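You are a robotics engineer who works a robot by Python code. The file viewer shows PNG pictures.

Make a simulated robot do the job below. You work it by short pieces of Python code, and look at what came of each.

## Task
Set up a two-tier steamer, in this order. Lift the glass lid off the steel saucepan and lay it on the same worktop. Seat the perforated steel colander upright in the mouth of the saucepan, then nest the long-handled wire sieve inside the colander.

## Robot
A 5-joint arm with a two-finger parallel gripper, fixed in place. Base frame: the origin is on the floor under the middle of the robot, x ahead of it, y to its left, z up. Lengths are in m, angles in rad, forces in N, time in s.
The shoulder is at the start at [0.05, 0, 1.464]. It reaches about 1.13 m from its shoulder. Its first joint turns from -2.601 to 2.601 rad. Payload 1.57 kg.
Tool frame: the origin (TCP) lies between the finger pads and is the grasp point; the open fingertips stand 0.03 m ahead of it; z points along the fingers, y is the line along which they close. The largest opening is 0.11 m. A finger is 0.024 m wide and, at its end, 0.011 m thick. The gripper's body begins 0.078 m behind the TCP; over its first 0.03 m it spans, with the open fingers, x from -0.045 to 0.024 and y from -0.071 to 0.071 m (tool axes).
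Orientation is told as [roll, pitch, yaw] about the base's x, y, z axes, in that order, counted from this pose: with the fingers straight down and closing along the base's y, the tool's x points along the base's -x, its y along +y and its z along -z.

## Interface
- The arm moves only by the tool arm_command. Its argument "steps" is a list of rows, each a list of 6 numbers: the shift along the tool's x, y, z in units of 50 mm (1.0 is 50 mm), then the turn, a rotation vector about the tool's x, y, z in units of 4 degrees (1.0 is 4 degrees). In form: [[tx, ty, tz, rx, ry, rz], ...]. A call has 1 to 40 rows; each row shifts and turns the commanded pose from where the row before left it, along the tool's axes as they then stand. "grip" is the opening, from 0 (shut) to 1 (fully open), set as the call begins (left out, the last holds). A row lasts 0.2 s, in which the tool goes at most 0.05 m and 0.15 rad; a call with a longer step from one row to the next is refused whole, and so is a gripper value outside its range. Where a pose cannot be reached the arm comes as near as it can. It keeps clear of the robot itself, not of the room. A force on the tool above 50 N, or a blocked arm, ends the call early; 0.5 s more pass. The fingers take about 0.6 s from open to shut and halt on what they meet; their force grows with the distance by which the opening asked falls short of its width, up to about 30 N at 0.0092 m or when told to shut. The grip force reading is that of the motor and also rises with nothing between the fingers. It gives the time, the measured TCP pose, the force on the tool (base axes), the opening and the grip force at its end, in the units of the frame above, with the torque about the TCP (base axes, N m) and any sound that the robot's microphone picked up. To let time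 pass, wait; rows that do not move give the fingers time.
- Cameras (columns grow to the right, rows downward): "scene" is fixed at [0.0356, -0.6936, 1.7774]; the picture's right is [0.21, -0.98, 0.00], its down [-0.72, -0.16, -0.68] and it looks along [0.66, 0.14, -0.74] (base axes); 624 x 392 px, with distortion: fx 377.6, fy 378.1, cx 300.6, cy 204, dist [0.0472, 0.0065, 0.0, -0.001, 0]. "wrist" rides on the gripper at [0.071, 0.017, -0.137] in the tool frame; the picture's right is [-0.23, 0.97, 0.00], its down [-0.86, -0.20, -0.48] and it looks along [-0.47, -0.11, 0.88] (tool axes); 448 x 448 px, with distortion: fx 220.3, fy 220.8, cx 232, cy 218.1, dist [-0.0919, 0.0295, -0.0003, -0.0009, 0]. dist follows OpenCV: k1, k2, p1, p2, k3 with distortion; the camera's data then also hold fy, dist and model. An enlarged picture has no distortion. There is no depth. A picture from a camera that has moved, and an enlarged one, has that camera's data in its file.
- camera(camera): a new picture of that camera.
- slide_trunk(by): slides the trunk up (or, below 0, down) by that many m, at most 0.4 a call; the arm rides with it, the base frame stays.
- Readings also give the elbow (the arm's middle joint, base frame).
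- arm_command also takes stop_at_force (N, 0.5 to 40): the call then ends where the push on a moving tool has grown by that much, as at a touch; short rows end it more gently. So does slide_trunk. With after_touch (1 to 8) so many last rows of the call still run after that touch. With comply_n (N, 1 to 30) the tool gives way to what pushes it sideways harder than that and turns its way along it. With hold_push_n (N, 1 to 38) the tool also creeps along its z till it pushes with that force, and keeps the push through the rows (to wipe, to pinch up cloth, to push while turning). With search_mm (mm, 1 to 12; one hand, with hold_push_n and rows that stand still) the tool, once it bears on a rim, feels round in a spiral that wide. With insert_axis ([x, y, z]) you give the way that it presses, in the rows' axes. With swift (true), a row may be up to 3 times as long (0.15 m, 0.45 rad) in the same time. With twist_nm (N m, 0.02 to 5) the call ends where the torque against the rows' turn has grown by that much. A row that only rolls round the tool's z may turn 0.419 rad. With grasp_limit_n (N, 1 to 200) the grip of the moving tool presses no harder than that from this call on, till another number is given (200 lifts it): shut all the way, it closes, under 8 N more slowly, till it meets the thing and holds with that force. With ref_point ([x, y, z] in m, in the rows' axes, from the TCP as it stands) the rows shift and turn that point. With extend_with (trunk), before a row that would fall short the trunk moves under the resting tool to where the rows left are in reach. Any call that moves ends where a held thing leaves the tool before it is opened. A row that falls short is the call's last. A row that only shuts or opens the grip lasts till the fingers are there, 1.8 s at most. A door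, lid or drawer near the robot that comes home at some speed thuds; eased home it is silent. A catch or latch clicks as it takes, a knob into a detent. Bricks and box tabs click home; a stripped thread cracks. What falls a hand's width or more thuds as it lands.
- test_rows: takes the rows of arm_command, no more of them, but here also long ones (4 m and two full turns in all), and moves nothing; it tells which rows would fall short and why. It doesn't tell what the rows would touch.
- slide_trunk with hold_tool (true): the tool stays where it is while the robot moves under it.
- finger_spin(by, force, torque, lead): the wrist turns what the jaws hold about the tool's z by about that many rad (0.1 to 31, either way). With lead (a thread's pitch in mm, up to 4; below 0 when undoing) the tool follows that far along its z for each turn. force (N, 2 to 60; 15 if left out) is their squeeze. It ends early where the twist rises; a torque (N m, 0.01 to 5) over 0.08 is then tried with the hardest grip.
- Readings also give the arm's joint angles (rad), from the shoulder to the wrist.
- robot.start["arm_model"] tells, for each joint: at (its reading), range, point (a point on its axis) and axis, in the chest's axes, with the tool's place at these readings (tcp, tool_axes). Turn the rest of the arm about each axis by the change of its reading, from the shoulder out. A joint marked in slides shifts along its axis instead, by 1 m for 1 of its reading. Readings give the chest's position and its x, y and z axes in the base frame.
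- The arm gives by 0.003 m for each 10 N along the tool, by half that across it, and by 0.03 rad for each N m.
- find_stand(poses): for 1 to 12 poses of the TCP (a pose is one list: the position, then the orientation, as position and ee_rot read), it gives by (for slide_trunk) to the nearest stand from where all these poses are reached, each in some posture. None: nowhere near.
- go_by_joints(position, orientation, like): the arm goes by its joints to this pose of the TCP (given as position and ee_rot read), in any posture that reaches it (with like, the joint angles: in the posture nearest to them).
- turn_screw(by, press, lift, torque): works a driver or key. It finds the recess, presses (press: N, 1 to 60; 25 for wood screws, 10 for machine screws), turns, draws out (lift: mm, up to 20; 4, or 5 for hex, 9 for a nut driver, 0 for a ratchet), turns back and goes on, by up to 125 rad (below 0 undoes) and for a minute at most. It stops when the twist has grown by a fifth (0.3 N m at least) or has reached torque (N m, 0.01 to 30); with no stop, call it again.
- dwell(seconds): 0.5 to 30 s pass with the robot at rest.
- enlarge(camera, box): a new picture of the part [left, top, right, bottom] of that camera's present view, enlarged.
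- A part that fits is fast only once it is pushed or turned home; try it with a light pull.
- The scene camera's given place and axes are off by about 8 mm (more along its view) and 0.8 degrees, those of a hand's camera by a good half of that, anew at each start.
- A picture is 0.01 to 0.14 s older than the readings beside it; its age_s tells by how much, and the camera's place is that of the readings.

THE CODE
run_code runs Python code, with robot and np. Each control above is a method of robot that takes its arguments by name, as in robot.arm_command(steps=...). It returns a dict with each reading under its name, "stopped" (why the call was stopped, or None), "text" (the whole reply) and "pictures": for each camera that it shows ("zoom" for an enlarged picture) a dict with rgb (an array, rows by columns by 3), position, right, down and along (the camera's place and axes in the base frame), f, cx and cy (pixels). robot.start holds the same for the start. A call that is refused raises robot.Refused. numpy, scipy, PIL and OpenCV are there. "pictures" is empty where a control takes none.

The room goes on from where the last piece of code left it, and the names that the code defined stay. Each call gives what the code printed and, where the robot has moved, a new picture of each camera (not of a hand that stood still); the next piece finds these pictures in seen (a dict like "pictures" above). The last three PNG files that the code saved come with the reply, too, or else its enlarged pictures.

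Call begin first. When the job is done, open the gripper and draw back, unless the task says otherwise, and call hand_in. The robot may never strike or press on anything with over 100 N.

Request:
begin()

```text
The code runs in /workdir/runs/start0.
t: 0.0
position: [0.5813, -0.2361, 1.2261]
ee_rot: [0.0, -0.001, 0.001]
contact_force: [0.2, -0.6, -0.6]
ft_torque: [0.02, -0.01, -0.06]
opening: 0.1099
grip_force: 0.1
joint angles: [0.417, 0.0, 0.0, 0.061, 0.0, -1.571, -0.417]
elbow: [0.4906, -0.1958, 1.465]
trunk travel left (down, up): [-0.959, 0.011]
chest position: [0.0005, 0.0001, 1.4634]
chest axes: [[1.0, 0.0, 0.0], [0.0, 1.0, 0.0], [0.0, 0.0, 1.0]]
at 0 s; pictures: scene, wrist
```

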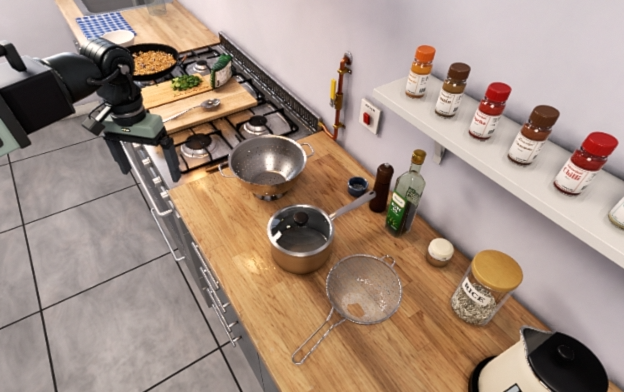

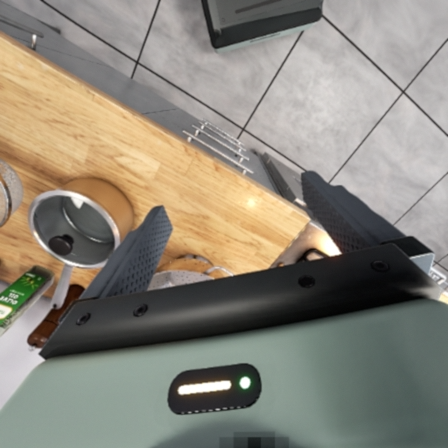

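```python
import json
s=robot.start
for k,v in s.items():
    if k!='pictures': print(k, v)
for c,p in s['pictures'].items():
    print(c,{k:v for k,v in p.items() if k!='rgb'})
r=robot.enlarge(camera='scene',box=[200,110,420,380])
r=robot.enlarge(camera='scene',box=[255,180,385,290])
r=robot.enlarge(camera='scene',box=[205,120,325,210])
```

```text
stopped None
text t: 0.0
position: [0.5813, -0.2361, 1.2261]
ee_rot: [0.0, -0.001, 0.001]
contact_force: [0.2, -0.6, -0.6]
ft_torque: [0.02, -0.01, -0.06]
opening: 0.1099
grip_force: 0.1
joint angles: [0.417, 0.0, 0.0, 0.061, 0.0, -1.571, -0.417]
elbow: [0.4906, -0.1958, 1.465]
trunk travel left (down, up): [-0.959, 0.011]
chest position: [0.0005, 0.0001, 1.4634]
chest axes: [[1.0, 0.0, 0.0], [0.0, 1.0, 0.0], [0.0, 0.0, 1.0]]
t 0.0
position [0.5813, -0.2361, 1.2261]
ee_rot [0.0, -0.001, 0.001]
contact_force [0.2, -0.6, -0.6]
ft_torque [0.02, -0.01, -0.06]
opening 0.1099
grip_force 0.1
joint angles [0.417, 0.0, 0.0, 0.061, 0.0, -1.571, -0.417]
elbow [0.4906, -0.1958, 1.465]
trunk travel left (down, up) [-0.959, 0.011]
chest position [0.0005, 0.0001, 1.4634]
chest axes [[1.0, 0.0, 0.0], [0.0, 1.0, 0.0], [0.0, 0.0, 1.0]]
arm_model {'at': [0.41748, 0.00017, 0.0, 0.06144, 0.0, -1.5708, -0.41766], 'range': [[-2.56563, 2.56563], [0.0, 0.0], [0.0, 0.0], [0.0, 0.38397], [-2.86234, 2.86234], [-2.00713, 2.00713], [-3.00197, 3.00197]], 'point': [[0.0499, 0.0, -0.1098], [0.0499, 0.0, 0.0002], [0.4156, -0.1622, 0.0002], [0.49, -0.1952, 0.0002], [0.49, -0.1952, 0.0002], [0.5814, -0.2358, 0.0002], [0.5814, -0.2358, -0.0648]], 'axis': [[0.0, 0.0, -1.0], [0.0, 0.0, 0.0], [0.0, 0.0, 0.0], [0.9141, -0.4055, 0.0], [0.9141, -0.4055, 0.0], [-0.4055, -0.9141, 0.0], [0.0, 0.0, -1.0]], 'slides': [False, False, False, True, False, False, False], 'tcp':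 [0.5814, -0.2358, -0.2378], 'tool_axes': [[-1.0, -0.0001, 0.0], [-0.0001, 1.0, 0.0], [0.0, 0.0, -1.0]]}
scene {'position': array([ 0.0356, -0.6936,  1.7774]), 'right': array([ 0.2119, -0.9773,  0.    ]), 'down': array([-0.7211, -0.1563, -0.675 ]), 'along': array([ 0.6596,  0.143 , -0.7379]), 'f': 377.6, 'cx': 300.6, 'cy': 204.0, 'fy': 378.1, 'dist': array([ 0.0472,  0.0065,  0.    , -0.001 ,  0.    ]), 'model': 'radial', 'age_s': 0.051}
wrist {'position': array([ 0.5105, -0.2202,  1.3618]), 'right': array([2.279e-01, 9.737e-01, 1.000e-04]), 'down': array([ 0.8551, -0.2002,  0.4782]), 'along': array([ 0.4657, -0.1089, -0.8782]), 'f': 220.3, 'cx': 232.0, 'cy': 218.1, 'fy': 220.8, 'dist': array([-0.0919,  0.0295, -0.0003, -0.0009,  0.    ]), 'model': 'radial', 'age_s': 0.04}
at 0 s; pictures: 002_zoom.png, 003_zoom.png, 004_zoom.png
```

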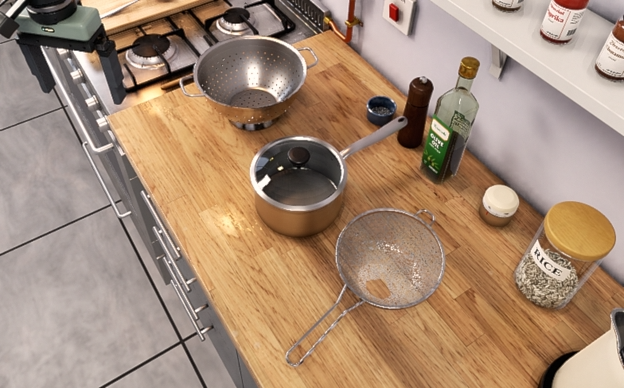

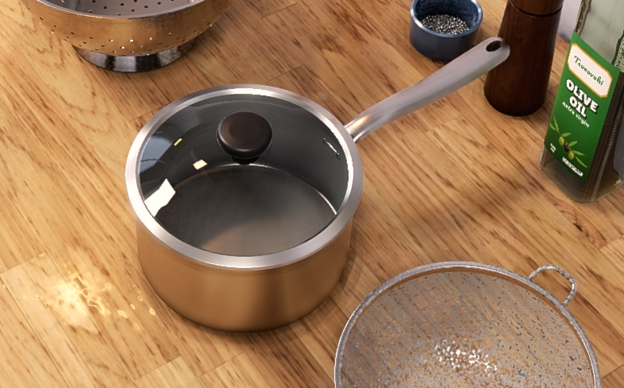

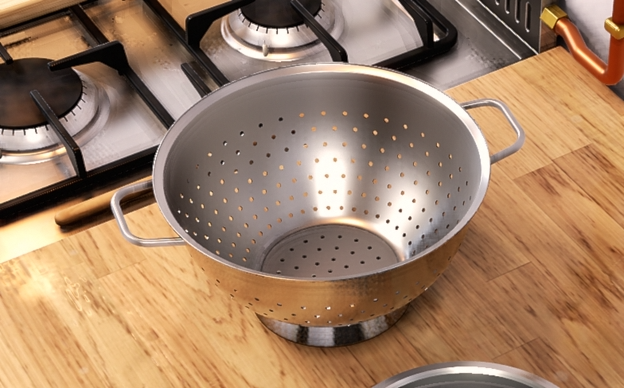

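```python
import cv2
from scipy.spatial.transform import Rotation as Rot
from PIL import Image, ImageDraw
np.set_printoptions(precision=4,suppress=True)
def ray(p,u,v):
    K=np.array([[p['f'],0,p['cx']],[0,p.get('fy',p['f']),p['cy']],[0,0,1.]])
    d=p.get('dist',None)
    if d is None: d=np.zeros(5)
    x,y=cv2.undistortPointsIter(np.array([[[u,v]]],float),K,np.array(d,float),None,None,(3,100,1e-9))[0,0]
    w=np.array(p['right'])*x+np.array(p['down'])*y+np.array(p['along'])
    return np.array(p['position']),w/np.linalg.norm(w)
def onz(p,u,v,z):
    o,w=ray(p,u,v); return o+w*(z-o[2])/w[2]
def proj(p,P):
    P=np.atleast_2d(P)-np.array(p['position'])
    C=np.stack([P@np.array(p['right']),P@np.array(p['down']),P@np.array(p['along'])],1)
    K=np.array([[p['f'],0,p['cx']],[0,p.get('fy',p['f']),p['cy']],[0,0,1.]])
    d=p.get('dist',None)
    if d is None: d=np.zeros(5)
    return cv2.projectPoints(C.astype(float),np.zeros(3),np.zeros(3),K,np.array(d,float))[0][:,0]
def tri(rs):
    A=np.zeros((3,3));b=np.zeros(3)
    for o,w in rs:
        M=np.eye(3)-np.outer(w,w);A+=M;b+=M@o
    X=np.linalg.solve(A,b)
    return X,[np.linalg.norm(np.cross(X-o,w)) for o,w in rs]
S0=s['pictures']['scene'];W0=s['pictures']['wrist']
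print(tri([ray(S0,301.5,217.5),ray(W0,60,245)]))
r=robot.enlarge(camera='wrist',box=[0,150,160,330])
print({k:v for k,v in r['pictures']['zoom'].items() if k!='rgb'})
for t in ([[0,0,1,0,0,0]],[[0,0,3,0,0,0]],[[0,0,-1,0,0,0]],[[-2,0,0,0,0,0]],[[0,-4,0,0,0,0]]):
    print(robot.test_rows(steps=t)['text'])
```

```text
(array([ 0.6491, -0.5659,  1.0526]), [np.float64(0.00797227860499881), np.float64(0.007972278604998618)])
{'position': array([ 0.5105, -0.2202,  1.3618]), 'right': array([0.2279, 0.9737, 0.0001]), 'down': array([ 0.8551, -0.2002,  0.4782]), 'along': array([ 0.4657, -0.1089, -0.8782]), 'f': 511.4, 'cx': 580.9, 'cy': 169.0, 'age_s': 0.04}
would fall short: row 1 (row 1: the arm can't take that pose from this posture; short by 0.049 m and 0.0 rad; the last pose is in reach with the trunk moved by -0.05 m; with extend_with the robot looks for a place from which the rows are in reach)
would fall short: row 1 (row 1: the arm can't take that pose from this posture; short by 0.149 m and 0.0 rad; the last pose is in reach with the trunk moved by -0.15 m; with extend_with the robot looks for a place from which the rows are in reach)
would fall short: row 1 (row 1: the arm can't take that pose from this posture; short by 0.051 m and 0.0 rad; no clear posture reaches the last pose from here; with extend_with the robot looks for a place from which the rows are in reach)
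every row is in reach
every row is in reach
at 0 s; pictures: scene, wrist, 005_zoom.png
```

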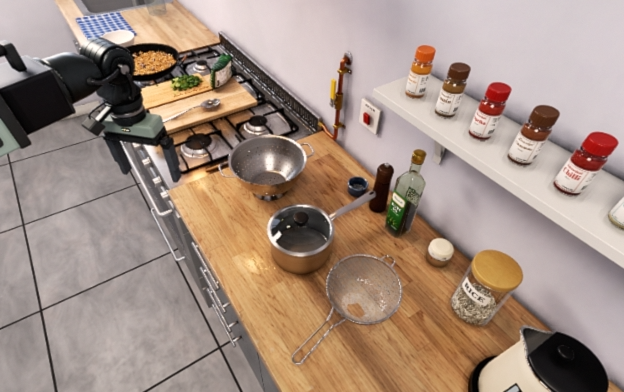

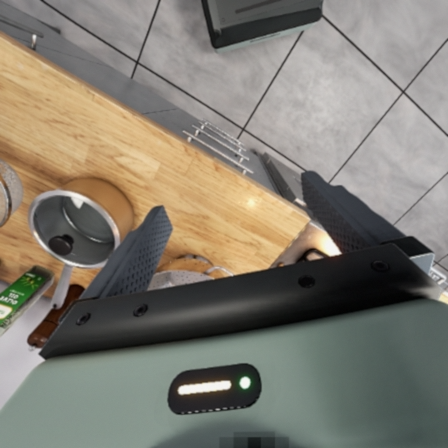

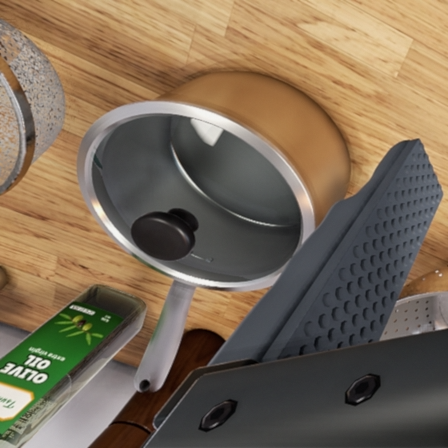

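```python
print('pan base front', tri([ray(S0,300,272),ray(W0,110,180)]))
for z in (0.88,0.92):
  print('z',z)
  for n,(u,v) in dict(corner=(170,190),edge2=(281,391),wallcorner=(325,131),wall2=(520,305),panfront=(300,272),colfoot=(269,199),sievetip=(297,362),oil=(397,232),mill=(378,208),ramekin=(357,192),jar=(437,260),rice=(472,312),kettle=(500,380)).items():
    print(n,onz(S0,u,v,z))
for z in (1.25,1.3,1.35):
  print([onz(S0,u,v,z) for u,v in [(374,90),(623,255),(405,78)]])
print('TCP proj',proj(S0,s['position']),proj(W0,s['position']))
print(onz(W0,100,95,0.9),onz(W0,305,208,0.9),onz(W0,0,33,0.9))
```

```text
pan base front (array([ 0.6135, -0.565 ,  0.8357]), [np.float64(0.0026536913723772576), np.float64(0.002653691372377708)])
z 0.88
corner [ 0.8075 -0.0839  0.88  ]
edge2 [ 0.2846 -0.5957  0.88  ]
wallcorner [ 1.2348 -0.5311  0.88  ]
wall2 [ 0.6157 -1.1408  0.88  ]
panfront [ 0.589 -0.572  0.88 ]
colfoot [ 0.8375 -0.4144  0.88  ]
sievetip [ 0.352  -0.6166  0.88  ]
oil [ 0.7878 -0.8273  0.88  ]
mill [ 0.8732 -0.7643  0.88  ]
ramekin [ 0.93  -0.691  0.88 ]
jar [ 0.7104 -0.9411  0.88  ]
rice [ 0.5685 -1.0217  0.88  ]
kettle [ 0.4142 -1.0655  0.88  ]
z 0.92
corner [ 0.7731 -0.111   0.92  ]
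edge2 [ 0.2735 -0.6001  0.92  ]
wallcorner [ 1.1814 -0.5384  0.92  ]
wall2 [ 0.5899 -1.1208  0.92  ]
panfront [ 0.5643 -0.5774  0.92  ]
colfoot [ 0.8018 -0.4268  0.92  ]
sievetip [ 0.3379 -0.62    0.92  ]
oil [ 0.7543 -0.8214  0.92  ]
mill [ 0.8358 -0.7612  0.92  ]
ramekin [ 0.8901 -0.6911  0.92  ]
jar [ 0.6803 -0.93    0.92  ]
rice [ 0.5448 -1.007   0.92  ]
kettle [ 0.3973 -1.049   0.92  ]
[array([ 0.9384, -0.6928,  1.25  ]), array([ 0.5085, -1.1308,  1.25  ]), array([ 1.015 , -0.7689,  1.25  ])]
[array([ 0.8528, -0.6928,  1.3   ]), array([ 0.4637, -1.0893,  1.3   ]), array([ 0.9221, -0.7617,  1.3   ])]
[array([ 0.7672, -0.6929,  1.35  ]), array([ 0.4189, -1.0479,  1.35  ]), array([ 0.8293, -0.7546,  1.35  ])]
TCP proj [[148.7615 161.4152]] [[232.9161 216.4248]]
[ 0.4389 -0.4613  0.9   ] [ 0.7683 -0.104   0.9   ] [ 0.3148 -0.5815  0.9   ]
at 0 s; pictures: none, as the robot has not moved
```

```python
R0=np.diag([-1.,1,-1])
def Rof(e): return Rot.from_euler('xyz',e).as_matrix()@R0
def eof(R): return Rot.from_matrix(R@R0).as_euler('xyz')
last=dict(s)
def upd(r):
    global last
    last=r; return r
def show(r=None):
    r=r or last
    print({k:r.get(k) for k in ('t','position','ee_rot','contact_force','ft_torque','opening','grip_force','joint angles','trunk travel left (down, up)','stopped')})
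def rows_to(p0,Ra,p1,Rb,step=0.03,astep=0.1,n=None):
    p0=np.array(p0,float);p1=np.array(p1,float)
    rv=Rot.from_matrix(Ra.T@Rb).as_rotvec()
    if n is None: n=int(max(1,np.ceil(np.linalg.norm(p1-p0)/step),np.ceil(np.linalg.norm(rv)/astep)))
    rows=[];R=Ra
    for i in range(n):
        d=R.T@((p1-p0)/n)
        rows.append(list(map(float,np.r_[d/0.05,np.degrees(rv/n)/4])))
        R=R@Rot.from_rotvec(rv/n).as_matrix()
    return rows
def move(p=None,e=None,step=0.03,astep=0.1,test=False,**kw):
    p0=np.array(last['position']);Ra=Rof(last['ee_rot'])
    if p is None: p=p0
    p=np.array(p,float)
    if len(p)==2: p=np.r_[p,p0[2]]
    Rb=Ra if e is None else (Rof(e) if np.ndim(e)==1 else e)
    rows=rows_to(p0,Ra,p,Rb,step,astep)
    if len(rows)>40: rows=rows_to(p0,Ra,p,Rb,n=40)
    if test: print(robot.test_rows(steps=rows)['text']);return
    r=upd(robot.arm_command(steps=rows,**kw));return r
def toz(z,**kw):
    return upd(robot.slide_trunk(by=float(z-last['position'][2]),**kw))
views=[]
def snap(cam='wrist'):
    p=robot.camera(camera=cam)['pictures'][cam]
    if cam=='wrist': views.append(p)
    return p
def zoom(cam,box):
    return robot.enlarge(camera=cam,box=list(box))['pictures']['zoom']
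move((0.60,-0.52),[0,0,-0.78],test=True)
r=move((0.60,-0.52),[0,0,-0.78]);print(r['text'])
V1=snap()
```

```text
every row is in reach
t: 2.6
position: [0.5997, -0.5211, 1.2254]
ee_rot: [0.004, 0.002, -0.78]
contact_force: [-1.2, 0.1, 0.1]
ft_torque: [0.01, -0.01, -0.01]
opening: 0.1099
grip_force: 0.1
joint angles: [0.761, 0.0, 0.0, 0.237, 0.003, -1.573, 0.019]
elbow: [0.525, -0.4513, 1.4628]
joints allow a turn about the tool's z of: [2.967, -2.967]
trunk travel left (down, up): [-0.959, 0.011]
chest position: [0.0004, 0.0002, 1.4634]
chest axes: [[1.0, 0.0, 0.0], [0.0, 1.0, 0.0], [0.0, 0.0, 1.0]]
at 3 s; pictures: scene, wrist
```

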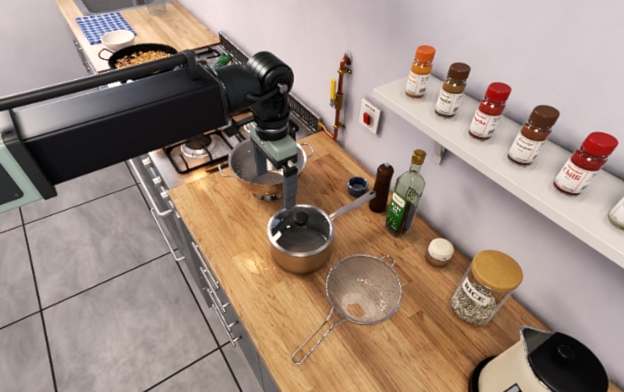

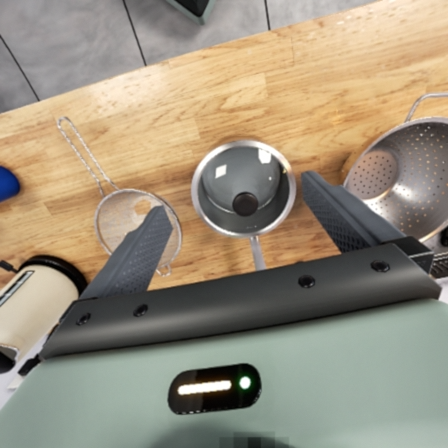

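```python
Z1a=zoom('wrist',[180,125,310,255]);Z1b=zoom('wrist',[30,105,210,285]);Z1c=zoom('wrist',[300,80,448,260])
```

```text
at 3 s; pictures: 016_zoom.png, 017_zoom.png, 018_zoom.png
```

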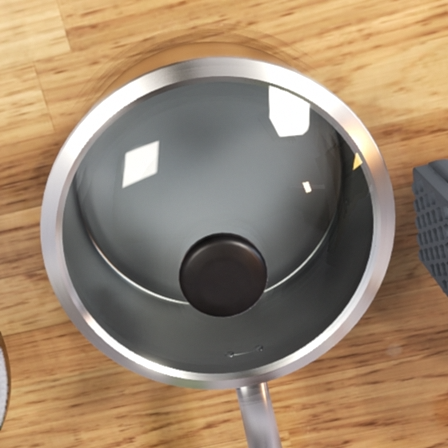

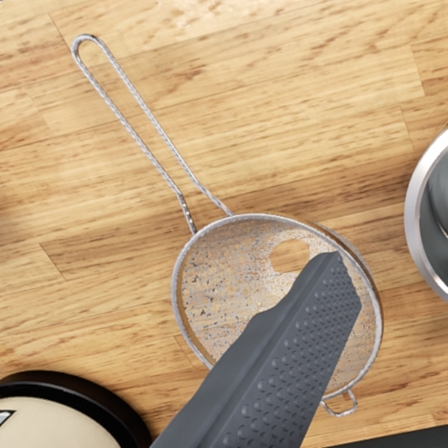

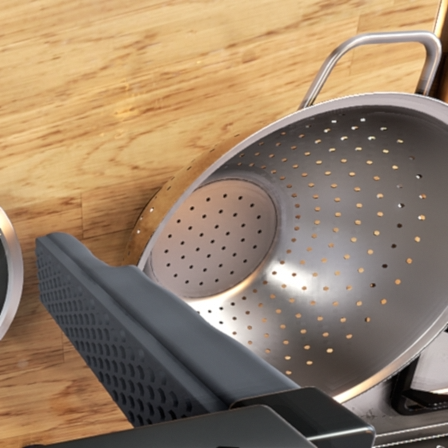

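```python
r=move((0.47,-0.73),[0,0,-0.9]);show()
V2=snap()
Z2a=zoom('wrist',[130,50,330,250]);Z2b=zoom('wrist',[290,80,448,238]);Z2c=zoom('wrist',[0,60,200,260])
```

```text
{'t': 4.9, 'position': [0.4701, -0.7275, 1.2253], 'ee_rot': [0.001, 0.002, -0.898], 'contact_force': [-0.4, 0.1, 0.2], 'ft_torque': [0.02, 0.02, 0.0], 'opening': 0.1099, 'grip_force': 0.1, 'joint angles': [1.047, 0.0, 0.0, 0.321, 0.0, -1.573, -0.147], 'trunk travel left (down, up)': [-0.959, 0.011], 'stopped': None}
at 5 s; pictures: scene, wrist, 021_zoom.png, 022_zoom.png, 023_zoom.png
```

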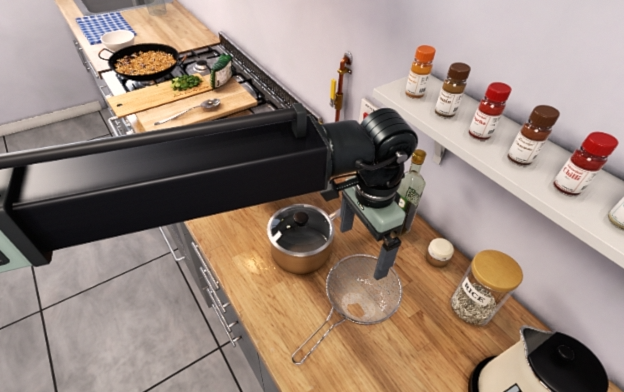

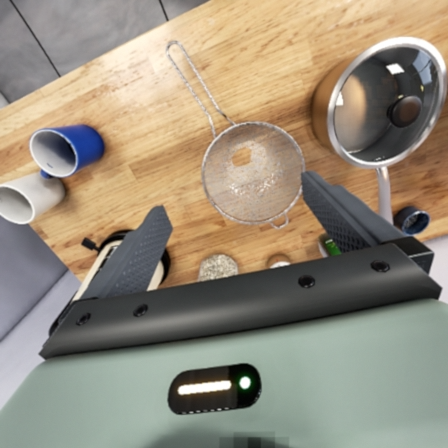

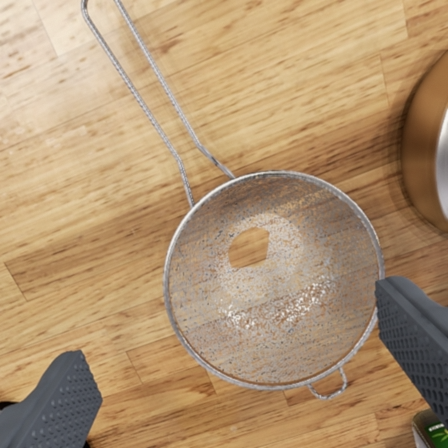

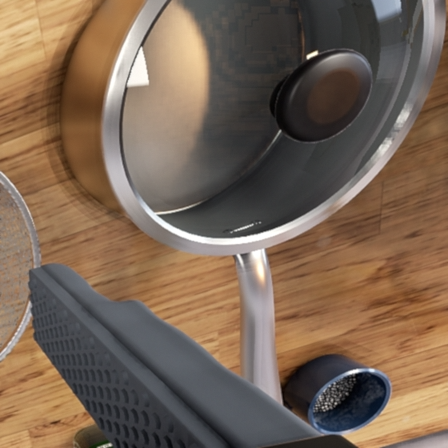

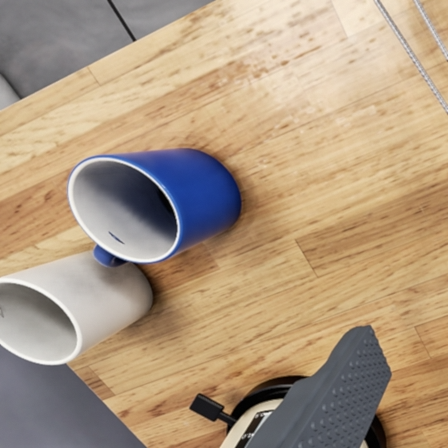

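```python
r=move((0.80,-0.42),[0,0,-0.6]);show()
V3=snap()
Z3a=zoom('wrist',[130,60,370,300]);Z3b=zoom('wrist',[0,80,180,260])
```

```text
{'t': 8.7, 'position': [0.8013, -0.4227, 1.2253], 'ee_rot': [-0.005, -0.003, -0.605], 'contact_force': [0.3, 1.4, 0.1], 'ft_torque': [-0.01, 0.01, -0.01], 'opening': 0.1099, 'grip_force': 0.0, 'joint angles': [0.511, 0.0, 0.0, 0.34, -0.005, -1.571, 0.091], 'trunk travel left (down, up)': [-0.959, 0.011], 'stopped': None}
at 9 s; pictures: scene, wrist, 027_zoom.png, 028_zoom.png
```

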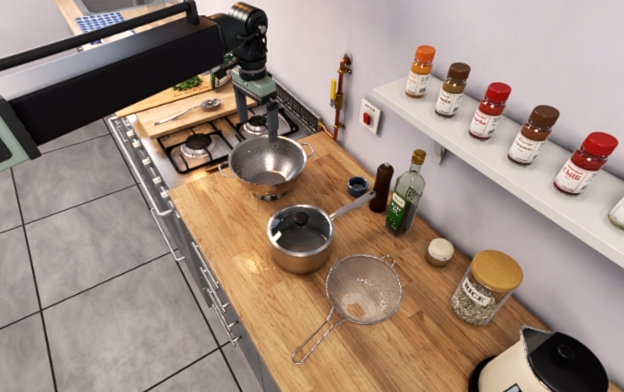

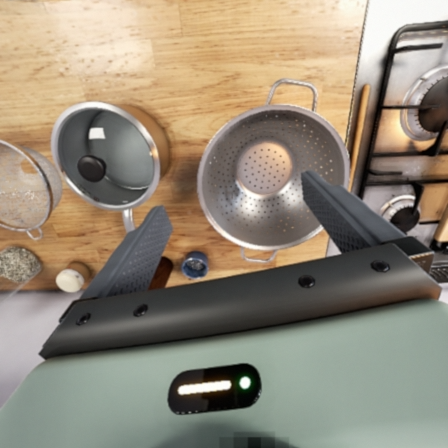

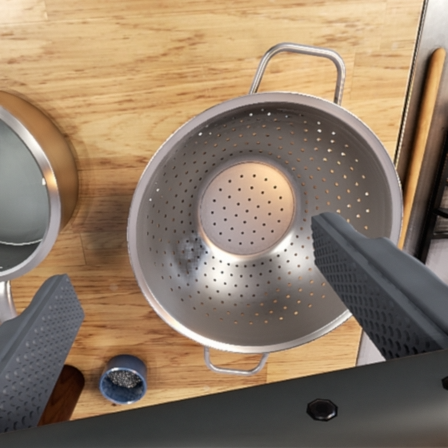

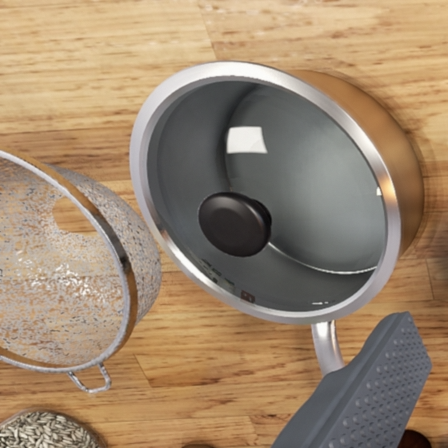

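```python
import pickle
cal=[]
def calsnap():
    p=snap(); cal.append((p,np.array(last['position']),Rof(last['ee_rot']))); return p
calsnap()
for xy,yaw in [((0.70,-0.36),-0.1),((0.66,-0.45),-1.7),((0.56,-0.50),0.5),((0.50,-0.62),-0.8),((0.42,-0.70),-2.0),((0.45,-0.66),0.3)]:
    move(xy,[0,0,yaw]); upd(robot.dwell(seconds=0.5)); calsnap(); print(last['position'],last['ee_rot'],last['stopped'])
M=np.vstack([np.hstack([c[0]['rgb'] for c in cal[1:4]]),np.hstack([c[0]['rgb'] for c in cal[4:7]])])
Image.fromarray(M).save('m.png')
```

```text
[0.6997, -0.3592, 1.2262] [0.001, -0.003, -0.093] None
[0.6587, -0.4512, 1.2271] [-0.006, 0.004, -1.7] None
[0.5594, -0.4987, 1.2259] [-0.003, 0.002, 0.497] None
[0.5002, -0.6199, 1.2257] [0.004, 0.0, -0.799] None
[0.4198, -0.7, 1.2259] [-0.004, -0.002, -2.0] None
[0.4501, -0.6588, 1.2259] [-0.002, -0.005, 0.296] None
at 34 s; pictures: scene, wrist, m.png
```

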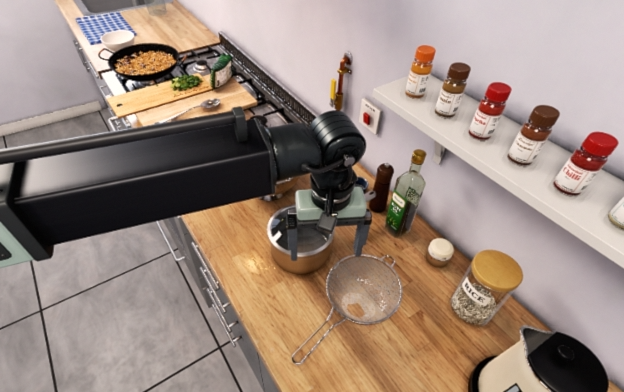

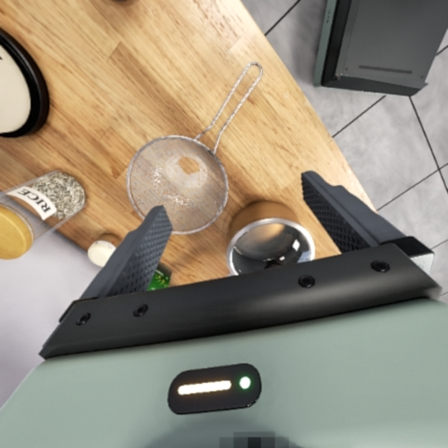

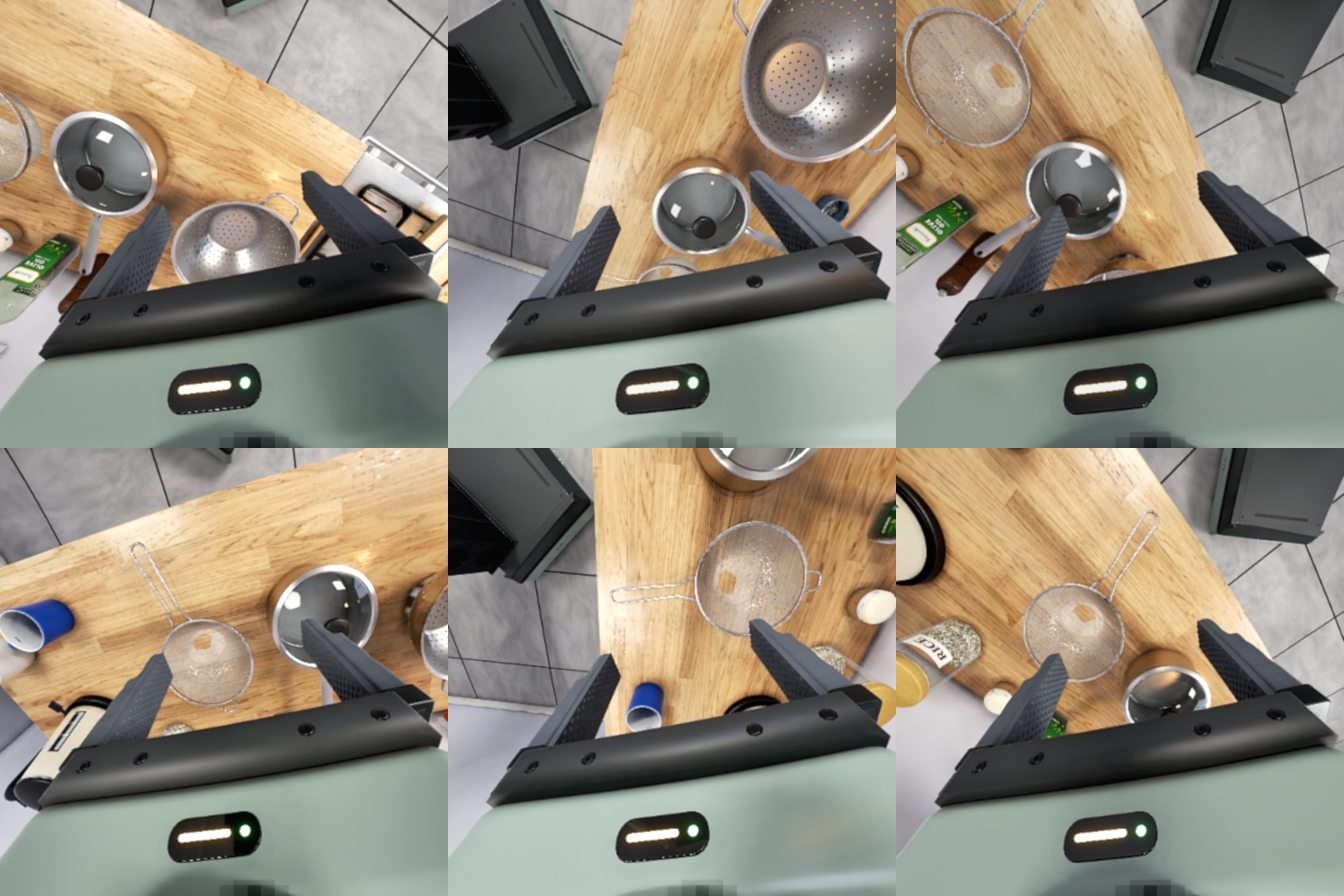

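```python
from scipy.optimize import least_squares
def ortho(p,z,x0=0.0,x1=1.2,y0=-1.2,y1=0.0,res=0.0015):
    xs=np.arange(x0,x1,res);ys=np.arange(y1,y0,-res)
    X,Y=np.meshgrid(xs,ys)
    P=np.stack([X,Y,np.full_like(X,z)],-1)-np.array(p['position'])
    a=P@np.array(p['right']);b=P@np.array(p['down']);c=P@np.array(p['along'])
    c=np.where(c>0.01,c,np.nan)
    x=a/c;y=b/c;d=p.get('dist',np.zeros(5));r2=x*x+y*y
    k=1+d[0]*r2+d[1]*r2*r2
    xd=x*k+2*d[2]*x*y+d[3]*(r2+2*x*x);yd=y*k+d[2]*(r2+2*y*y)+2*d[3]*x*y
    u=np.nan_to_num(p['f']*xd+p['cx'],nan=-10).astype(np.float32);v=np.nan_to_num(p.get('fy',p['f'])*yd+p['cy'],nan=-10).astype(np.float32)
    return cv2.remap(np.ascontiguousarray(p['rgb']),u,v,cv2.INTER_CUBIC),u,v
allv=[V1,V2]+[c[0] for c in cal]+[S0]
def woodmask(im):
    h=cv2.cvtColor(im,cv2.COLOR_RGB2HSV)
    return ((h[...,0]>8)&(h[...,0]<25)&(h[...,1]>50)&(h[...,2]>90))
O=[ortho(p,0.88) for p in allv]
G=[]
for o in O:
    g=cv2.cvtColor(o[0],cv2.COLOR_RGB2GRAY).astype(np.float32)
    g=cv2.GaussianBlur(g,(0,0),0.9)-cv2.GaussianBlur(g,(0,0),5)
    G.append((g,cv2.erode(woodmask(o[0]).astype(np.uint8),np.ones((45,45)))))
matches=[]
H=18;SR=18
for i in range(len(O)):
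  for j in range(i+1,len(O)):
    m=G[i][1]&G[j][1]
    for y in range(40,760,20):
      for x in range(40,760,20):
        if not m[y,x]: continue
        T=G[i][0][y-H:y+H+1,x-H:x+H+1];I=G[j][0][y-H-SR:y+H+SR+1,x-H-SR:x+H+SR+1]
        c=cv2.matchTemplate(I,T,cv2.TM_CCOEFF_NORMED)
        _,mx,_,(a,b)=cv2.minMaxLoc(c)
        if mx<0.65 or not(0<a<2*SR and 0<b<2*SR): continue
        da=0.5*(c[b,a-1]-c[b,a+1])/(c[b,a-1]-2*c[b,a]+c[b,a+1]);db=0.5*(c[b-1,a]-c[b+1,a])/(c[b-1,a]-2*c[b,a]+c[b+1,a])
        x2=x+a+da-SR;y2=y+b+db-SR
        matches.append((i,j,x*0.0015,-y*0.0015,x2*0.0015,-y2*0.0015))
matches=np.array(matches);print(len(matches), (matches[:,1]==len(O)-1).sum())
def corr(p,par):
    B=np.stack([p['right'],p['down'],p['along']],1)
    B2=B@Rot.from_rotvec(par[:3]).as_matrix()
    q=dict(p);q['position']=np.array(p['position'])+B@par[3:6];q['right'],q['down'],q['along']=B2.T
    return q
def resid(x):
    out=[]
    Ps=[]
    for side in (0,1):
        P=np.c_[matches[:,2+2*side:4+2*side],np.full(len(matches),0.88)];Q=np.zeros_like(P)
        for i,p in enumerate(allv):
            k=matches[:,side]==i
            par=x[6:12] if i==len(allv)-1 else x[:6]
            B=np.stack([p['right'],p['down'],p['along']],1)
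            w=(P[k]-p['position'])@B@Rot.from_rotvec(par[:3]).as_matrix().T@B.T
            o=p['position']+B@par[3:6]
            Q[k]=o+w*((x[12]-o[2])/w[:,2:3])
        Ps.append(Q)
    d=(Ps[0]-Ps[1])[:,:2].ravel()/0.001
    return np.r_[d,x[:3]/0.006*3,x[3:6]/0.004*3,x[6:9]/0.01*3,x[9:12]/0.008*3]
sol=least_squares(resid,np.r_[np.zeros(12),0.88],loss='soft_l1',x_scale=0.01)
print(sol.x, np.median(np.abs(sol.fun)), np.median(np.abs(resid(np.r_[np.zeros(12),0.88]))))
```

```text
1691 357
[ 0.0022  0.0029  0.0093 -0.0009  0.0305 -0.0561  0.0079  0.0063 -0.0089
  0.0035 -0.0471 -0.0667  0.9779] 0.8390801108915935 8.6529762107794
at 34 s; pictures: none, as the robot has not moved
```

```python
Bw=np.stack([V1['right'],V1['down'],V1['along']],1)
def resid2(x): return np.r_[resid(x),(Bw@x[3:6])[2]/1e-5]
sol=least_squares(resid2,np.r_[np.zeros(12),0.91],loss='soft_l1',x_scale=0.01)
print(sol.x, np.median(np.abs(sol.fun)))
ZT=sol.x[12]; pw=sol.x[:6].copy(); ps=sol.x[6:12].copy()
d=sol.fun[:2*len(matches)].reshape(-1,2)
for i in range(len(allv)):
    k=(matches[:,0]==i)|(matches[:,1]==i); sg=np.where(matches[k,0]==i,1,-1)[:,None]
    print(i,k.sum(),np.median(d[k]*sg,0) if k.sum() else None)
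cw=lambda p:corr(p,pw); cs=lambda p:corr(p,ps)
print(tri([ray(cw(Z1a),223,275),ray(cw(Z2b),326,95),ray(cw(Z3b),232,224)]))
print(tri([ray(cw(Z1a),223,275),ray(cw(Z2b),326,95),ray(cw(Z3b),232,224),ray(cs(S0),301.5,217.5)]))
```

```text
[ 0.0016  0.0022  0.0088 -0.0003 -0.0003 -0.0002  0.0072  0.0059 -0.009
  0.0038 -0.005  -0.0194  0.9144] 0.8694496874223079
0 513 [-1.0518  0.1188]
1 289 [ 0.2242 -0.8293]
2 185 [1.5065 0.2571]
3 316 [ 1.5217 -1.1884]
4 234 [-1.3601  0.6629]
5 403 [-0.4036  0.0321]
6 487 [-0.1887  1.7981]
7 313 [ 0.4813 -1.2625]
8 285 [0.3773 0.3617]
9 357 [ 0.0289 -0.0315]
(array([ 0.6544, -0.569 ,  1.0536]), [np.float64(0.0007544995603083046), np.float64(0.00027200623728095995), np.float64(0.000506319587183395)])
(array([ 0.6547, -0.5698,  1.0531]), [np.float64(0.001368018407919741), np.float64(0.0007817807263509846), np.float64(0.00035505510810914724), np.float64(0.0020226006180617574)])
at 34 s; pictures: none, as the robot has not moved
```

```python
def circ(c,r,n=None,N=360):
    n=np.array([0,0,1.]) if n is None else np.array(n)/np.linalg.norm(n)
    a=np.cross([0,1,0],n);a/=np.linalg.norm(a);b=np.cross(n,a)
    t=np.linspace(0,2*np.pi,N,endpoint=False)
    return np.array(c)+r*(np.outer(np.cos(t),a)+np.outer(np.sin(t),b))
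def fitcirc(obs,x0,tilt=False,fixr=None):
    def f(x):
        n=np.array([x[4],x[5],1.]) if tilt else np.array([0,0,1.])
        n/=np.linalg.norm(n);out=[]
        for p,pts in obs:
            for u,v in pts:
                o,w=ray(p,u,v);P=o+w*((x[:3]-o)@n)/(w@n)
                out.append((np.linalg.norm(P-x[:3])-x[3])*1000)
        if fixr: out.append((x[3]-fixr)*1e4)
        return np.array(out)
    so=least_squares(f,np.r_[x0,0,0] if tilt and len(x0)==4 else np.array(x0,float),x_scale=0.01)
    return so.x,np.round(so.fun,1)
print('lid',fitcirc([(cw(Z1a),[(41,230),(220,57),(395,222),(220,390)]),(cw(Z3b),[(130,165),(222,61),(402,228),(305,324)]),(cw(Z2b),[(102,140),(225,255)])],[0.65,-0.57,1.01,0.08]))
print('knob',fitcirc([(cw(Z1a),[(179,274),(223,233),(267,274),(223,317)]),(cw(Z3b),[(198,217),(226,192),(240,257)]),(cw(Z2b),[(372,80),(340,49),(310,142)])],[0.65,-0.57,1.05,0.02]))
print('colander',fitcirc([(cw(Z3a),[(127,235),(280,92),(403,205),(250,353)]),(cw(Z1c),[(390,92),(138,268),(250,139)]),(cs(S0),[(228.5,159),(268,135),(306.5,160),(268,185.5)])],[0.8,-0.4,1.02,0.11]))
print('col bottom',fitcirc([(cw(Z3a),[(201,210),(250,162),(295,205),(245,255)]),(cw(Z1c),[(235,180),(277,220),(195,297)])],[0.8,-0.4,0.93,0.05]))
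print('sieve',fitcirc([(cw(Z2a),[(166,285),(278,173),(383,280),(272,388)]),(cw(Z1b),[(174,285),(250,215),(381,330)]),(cs(S0),[(326.5,286),(360,254.5),(401.5,292),(367,323.5)])],[0.5,-0.75,0.98,0.08],tilt=True))
print('tip',tri([ray(cw(Z1b),86,37),ray(cw(V2),172,41),ray(cs(S0),296,363),ray(cw(cal[5][0]),164,148),ray(cw(cal[6][0]),257,63.5)]))
print('col handle',tri([ray(cw(Z3a),285,46),ray(cw(Z1c),360,37)]))
```

```text
lid (array([ 0.6555, -0.57  ,  1.0092,  0.0902]), array([-0. ,  0.3, -0.4, -0.1,  0.4, -0.5,  0.5,  0.3, -0.2, -0.2]))
knob (array([ 0.6551, -0.5696,  1.0532,  0.0206]), array([-0.2,  1.5, -0.5, -0.4,  0.1, -0.7,  0.5,  0.4, -0.7, -0. ]))
colander (array([ 0.8847, -0.4149,  1.0335,  0.1204]), array([ 1.7,  0.5,  1.8,  1.4,  1.3, -1.9, -1.5, -0.5, -2.9, -0.1,  0.1]))
col bottom (array([ 0.8857, -0.4147,  0.9274,  0.0533]), array([ 0.3,  0.2,  0.1,  0.9, -0.4,  0.1, -1.2]))
sieve (array([ 0.5249, -0.7539,  0.9931,  0.0886, -0.1039,  0.0426]), array([-1.1, -0.8,  0.2, -0.1,  0.7,  0.2, -0.1,  0.5, -0.1,  0.2,  0.4]))
tip (array([ 0.3254, -0.628 ,  0.9631]), [np.float64(0.0009385725329150277), np.float64(0.004321459102118824), np.float64(0.004644035873267277), np.float64(0.0005163726755500981), np.float64(0.002079305539677444)])
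col handle (array([ 0.786 , -0.301 ,  1.0296]), [np.float64(0.00047900124464162695), np.float64(0.0004790012446416115)])
at 34 s; pictures: none, as the robot has not moved
```

```python
def grid(im,x0=0,y1=0,res=0.0015):
    I=Image.fromarray(im);d=ImageDraw.Draw(I)
    for k in range(0,13):
        x=k*0.1/res;d.line([(x,0),(x,800)],fill=(0,0,255));d.text((x+2,2),'%.1f'%(k*.1),fill=(255,0,0))
        d.line([(0,x),(800,x)],fill=(0,0,255));d.text((2,x+2),'%.1f'%(-k*.1),fill=(255,0,0))
    d.ellipse([((0.05-0.904)/res,(-0.904)/res),((0.05+0.904)/res,0.904/res)],outline=(0,255,0))
    return np.array(I)
a=grid(ortho(cw(V2),ZT)[0]);b=grid(ortho(cw(V3),ZT)[0])
Image.fromarray(np.hstack([a,b])).save('m.png')
```

```text
at 34 s; pictures: m.png
```

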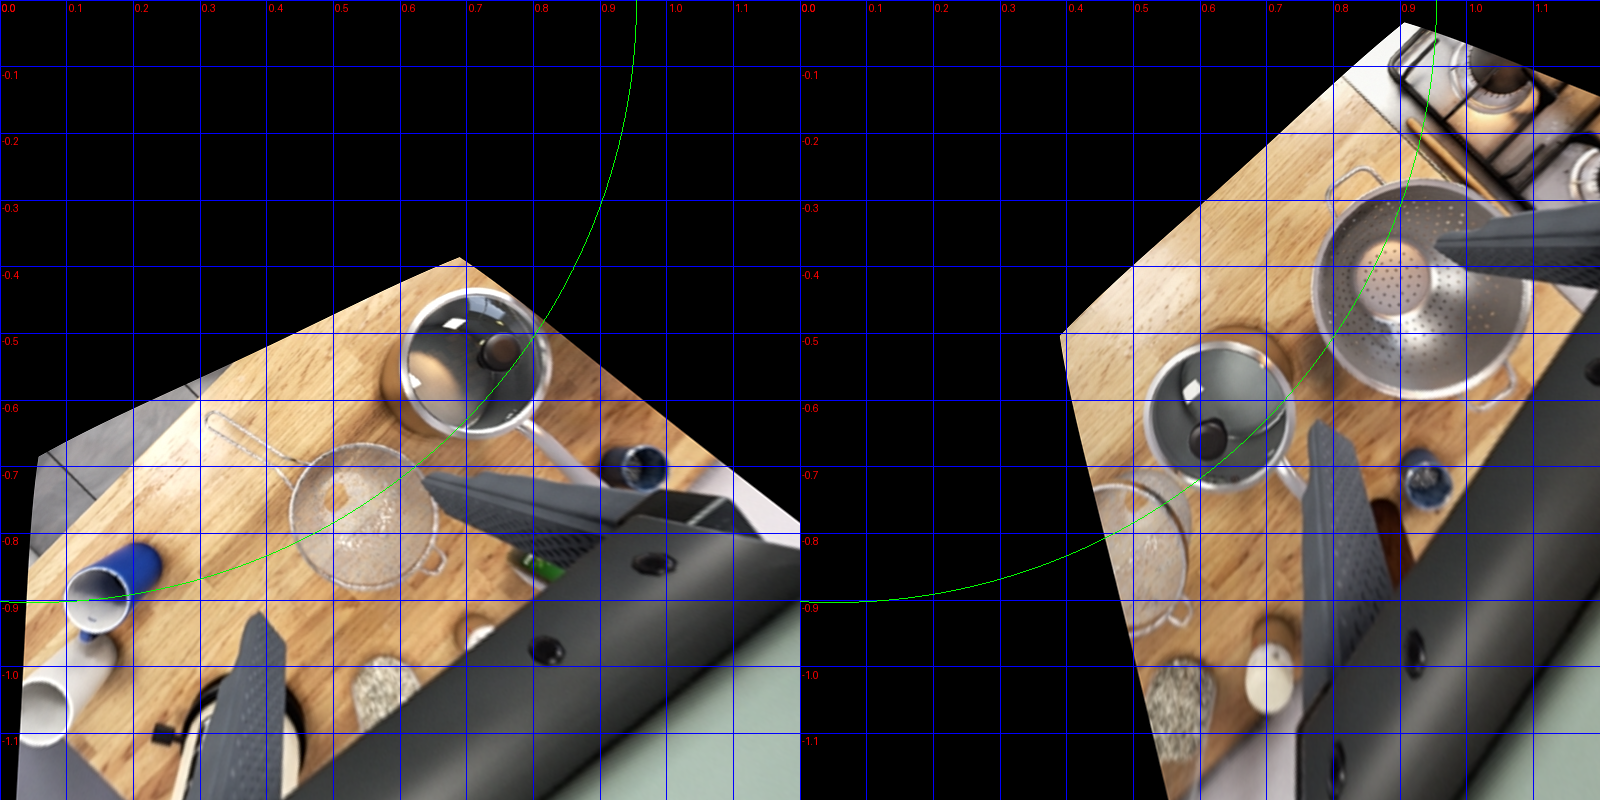

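```python
LW=0.238; SH=np.array([0.05,0.0])
def rows_from(poses):
    p=np.array(last['position']);R=Rof(last['ee_rot']);rows=[]
    for q,Q in poses:
        rows.append(list(map(float,np.r_[R.T@(q-p)/0.05,np.degrees(Rot.from_matrix(R.T@Q).as_rotvec())/4])))
        p,R=q,Q
    return rows
def movew(xy,e,step=0.03,astep=0.09,test=False,**kw):
    # wrist centre stays at its height; TCP xy and orientation are given
    p0=np.array(last['position']);Ra=Rof(last['ee_rot']);Rb=Rof(e) if np.ndim(e)==1 else e
    Wa=p0-LW*Ra[:,2];Wb=np.r_[np.array(xy[:2])-LW*Rb[:2,2],Wa[2]]
    rv=Rot.from_matrix(Ra.T@Rb).as_rotvec()
    def pol(W): d=W[:2]-SH; return np.array([np.hypot(*d),np.arctan2(d[1],d[0])])
    A,B=pol(Wa),pol(Wb)
    n=int(min(40,max(1,np.ceil((np.linalg.norm(Wb-Wa)+LW*np.linalg.norm(Rb[:,2]-Ra[:,2]))/step),np.ceil(np.linalg.norm(rv)/astep))))
    poses=[]
    for i in range(1,n+1):
        f=i/n;R=Ra@Rot.from_rotvec(rv*f).as_matrix();r_,a_=A+(B-A)*f
        W=np.r_[SH+r_*np.array([np.cos(a_),np.sin(a_)]),Wa[2]]
        poses.append((W+LW*R[:,2],R))
    rows=rows_from(poses)
    if test: print(B,poses[-1][0],robot.test_rows(steps=rows)['text']);return
    return upd(robot.arm_command(steps=rows,**kw))
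def pol2(r,a): return SH+r*np.array([np.cos(a),np.sin(a)])
# front edge
E=[onz(cw(V2),0,104,ZT),onz(cw(V2),208,1,ZT),onz(cw(V1),0,114,ZT),onz(cw(V1),350,7,ZT),onz(cw(cal[1][0]),362,141,ZT),onz(cw(cal[1][0]),128,1,ZT),onz(cs(S0),170,190,ZT)]
nn=np.array([0.695,-0.719]);tt=np.array([0.719,0.695])
print([(round(e[:2]@nn,3),round(e[:2]@tt,3)) for e in E])
movew(pol2(0.71,-0.70),[0,-0.85,-0.70],test=True)
movew(pol2(0.71,-0.70),[0,-0.85,-0.70]);show()
toz(1.11);show()
V4=snap()
```

```text
[(np.float64(0.636), np.float64(-0.555)), (np.float64(0.634), np.float64(-0.13)), (np.float64(0.637), np.float64(-0.354)), (np.float64(0.622), np.float64(0.302)), (np.float64(0.62), np.float64(0.485)), (np.float64(0.625), np.float64(0.009)), (np.float64(0.627), np.float64(0.497))]
[ 0.5312 -0.7   ] [ 0.593  -0.4574  1.3068] every row is in reach
{'t': 37.7, 'position': [0.593, -0.4587, 1.3071], 'ee_rot': [-0.007, -0.848, -0.69], 'contact_force': [0.1, 0.5, -0.1], 'ft_torque': [0.02, -0.03, 0.01], 'opening': 0.1099, 'grip_force': 0.1, 'joint angles': [0.702, 0.0, 0.0, 0.012, 0.0, -0.723, -0.007], 'trunk travel left (down, up)': [-0.959, 0.011], 'stopped': None}
{'t': 40.4, 'position': [0.5926, -0.4583, 1.1108], 'ee_rot': [-0.005, -0.845, -0.691], 'contact_force': [0.0, -0.2, -0.6], 'ft_torque': [0.02, -0.02, 0.01], 'opening': 0.1099, 'grip_force': 0.0, 'joint angles': [0.702, 0.0, 0.0, 0.012, 0.002, -0.726, -0.009], 'trunk travel left (down, up)': [-0.762, 0.208], 'stopped': None}
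at 40 s; pictures: scene, wrist
```

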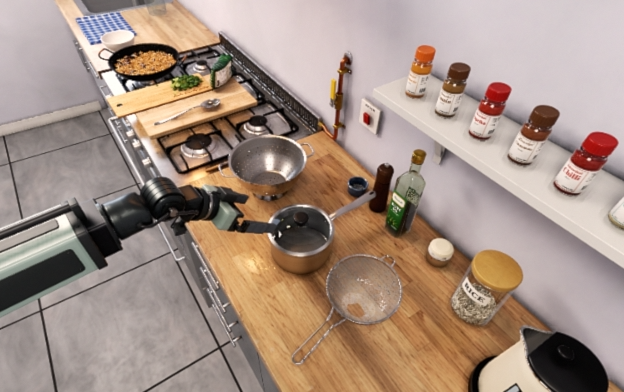

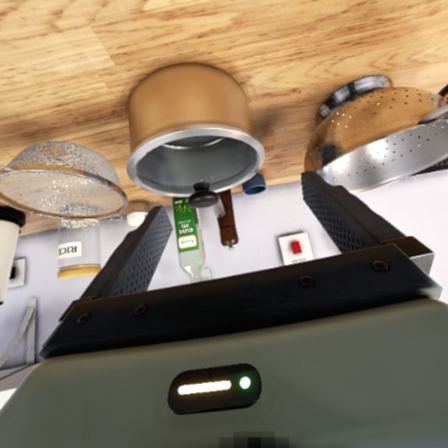

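```python
toz(1.065);show()
V5=snap()
def flip(z): return z['rgb'][::-1,::-1]
Z5a=zoom('wrist',[115,100,275,260]);Z5b=zoom('wrist',[0,140,140,280]);Z5c=zoom('wrist',[288,70,448,230])
Image.fromarray(np.hstack([flip(Z5c),flip(Z5a),flip(Z5b)])).save('m.png')
```

```text
{'t': 41.5, 'position': [0.5941, -0.459, 1.0649], 'ee_rot': [-0.006, -0.845, -0.69], 'contact_force': [0.6, -0.2, 0.6], 'ft_torque': [-0.02, 0.01, 0.0], 'opening': 0.1099, 'grip_force': 0.0, 'joint angles': [0.702, 0.0, 0.0, 0.012, 0.002, -0.726, -0.009], 'trunk travel left (down, up)': [-0.716, 0.254], 'stopped': None}
at 42 s; pictures: scene, wrist, m.png
```

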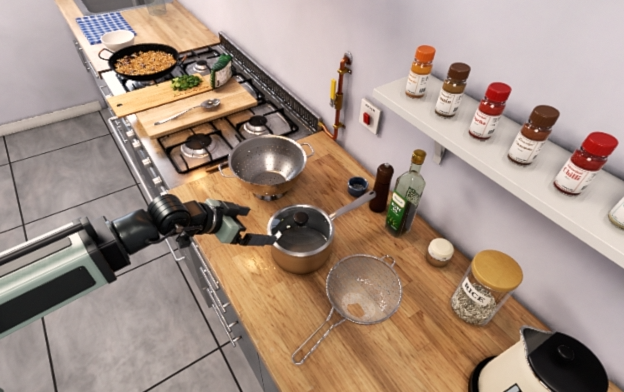

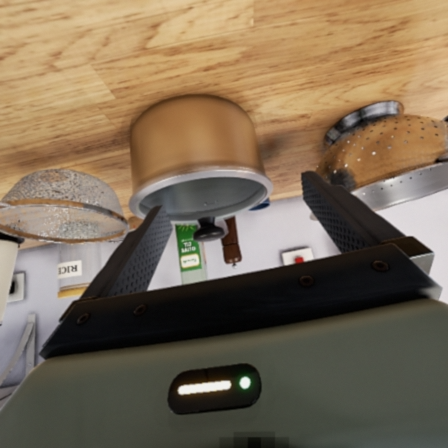

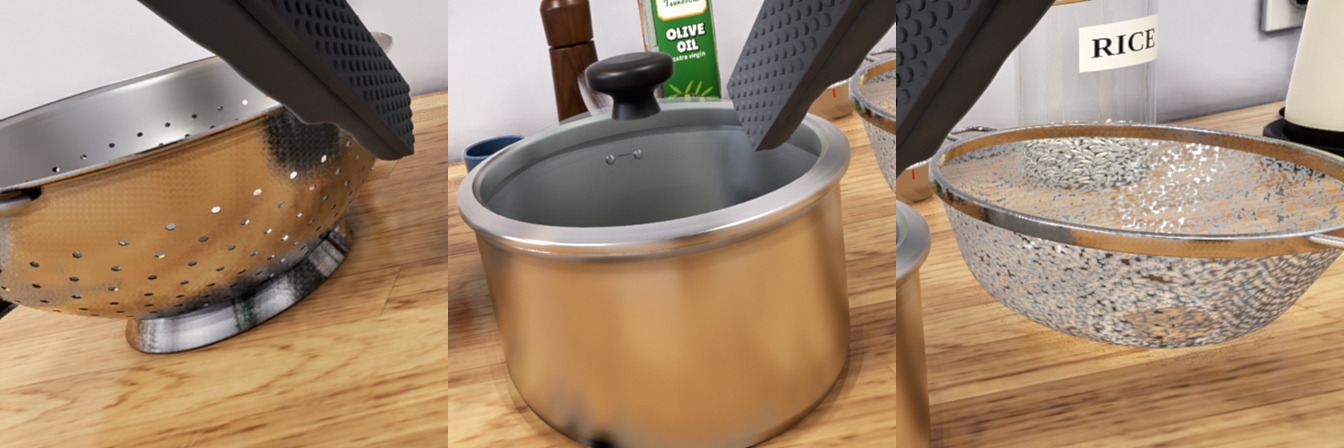

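```python
def atvert(p,u,v,c):
    # point of the ray in the vertical plane through c that faces the camera: (side offset, z)
    o,w=ray(p,u,v);d=np.array(c[:2])-o[:2];d/=np.linalg.norm(d)
    P=o+w*((np.array(c[:2])-o[:2])@d)/(w[:2]@d)
    return np.round([(P[:2]-c[:2])@np.array([-d[1],d[0]]),P[2]],4)
PC=np.array([0.6553,-0.5698])
for n,(u,v) in dict(kl=(585,78),kr=(673,66),stem_l=(612,114),stem_r=(661,107),top=(628,60),neck=(654,92)).items():
    print(n,atvert(cw(Z5a),447-(u-448),447-v,PC))
toz(1.10)
movew(pol2(0.71,-0.46),[0,-0.85,-0.46]);toz(1.04);show()
V6=snap()
Z6=zoom('wrist',[140,110,340,310])
Image.fromarray(flip(Z6)).resize((896,896),Image.LANCZOS).save('m.png')
```

```text
kl [0.0199 1.0505]
kr [-0.0217  1.0494]
stem_l [0.0101 1.031 ]
stem_r [-0.0135  1.0307]
top [-0.0014  1.0557]
neck [-0.0112  1.0385]
{'t': 45.5, 'position': [0.6879, -0.3141, 1.0412], 'ee_rot': [0.001, -0.854, -0.463], 'contact_force': [-0.1, 0.2, -0.1], 'ft_torque': [0.0, 0.0, -0.02], 'opening': 0.1099, 'grip_force': 0.0, 'joint angles': [0.457, 0.0, 0.0, 0.01, -0.009, -0.716, 0.01], 'trunk travel left (down, up)': [-0.692, 0.278], 'stopped': None}
at 46 s; pictures: scene, wrist, m.png
```

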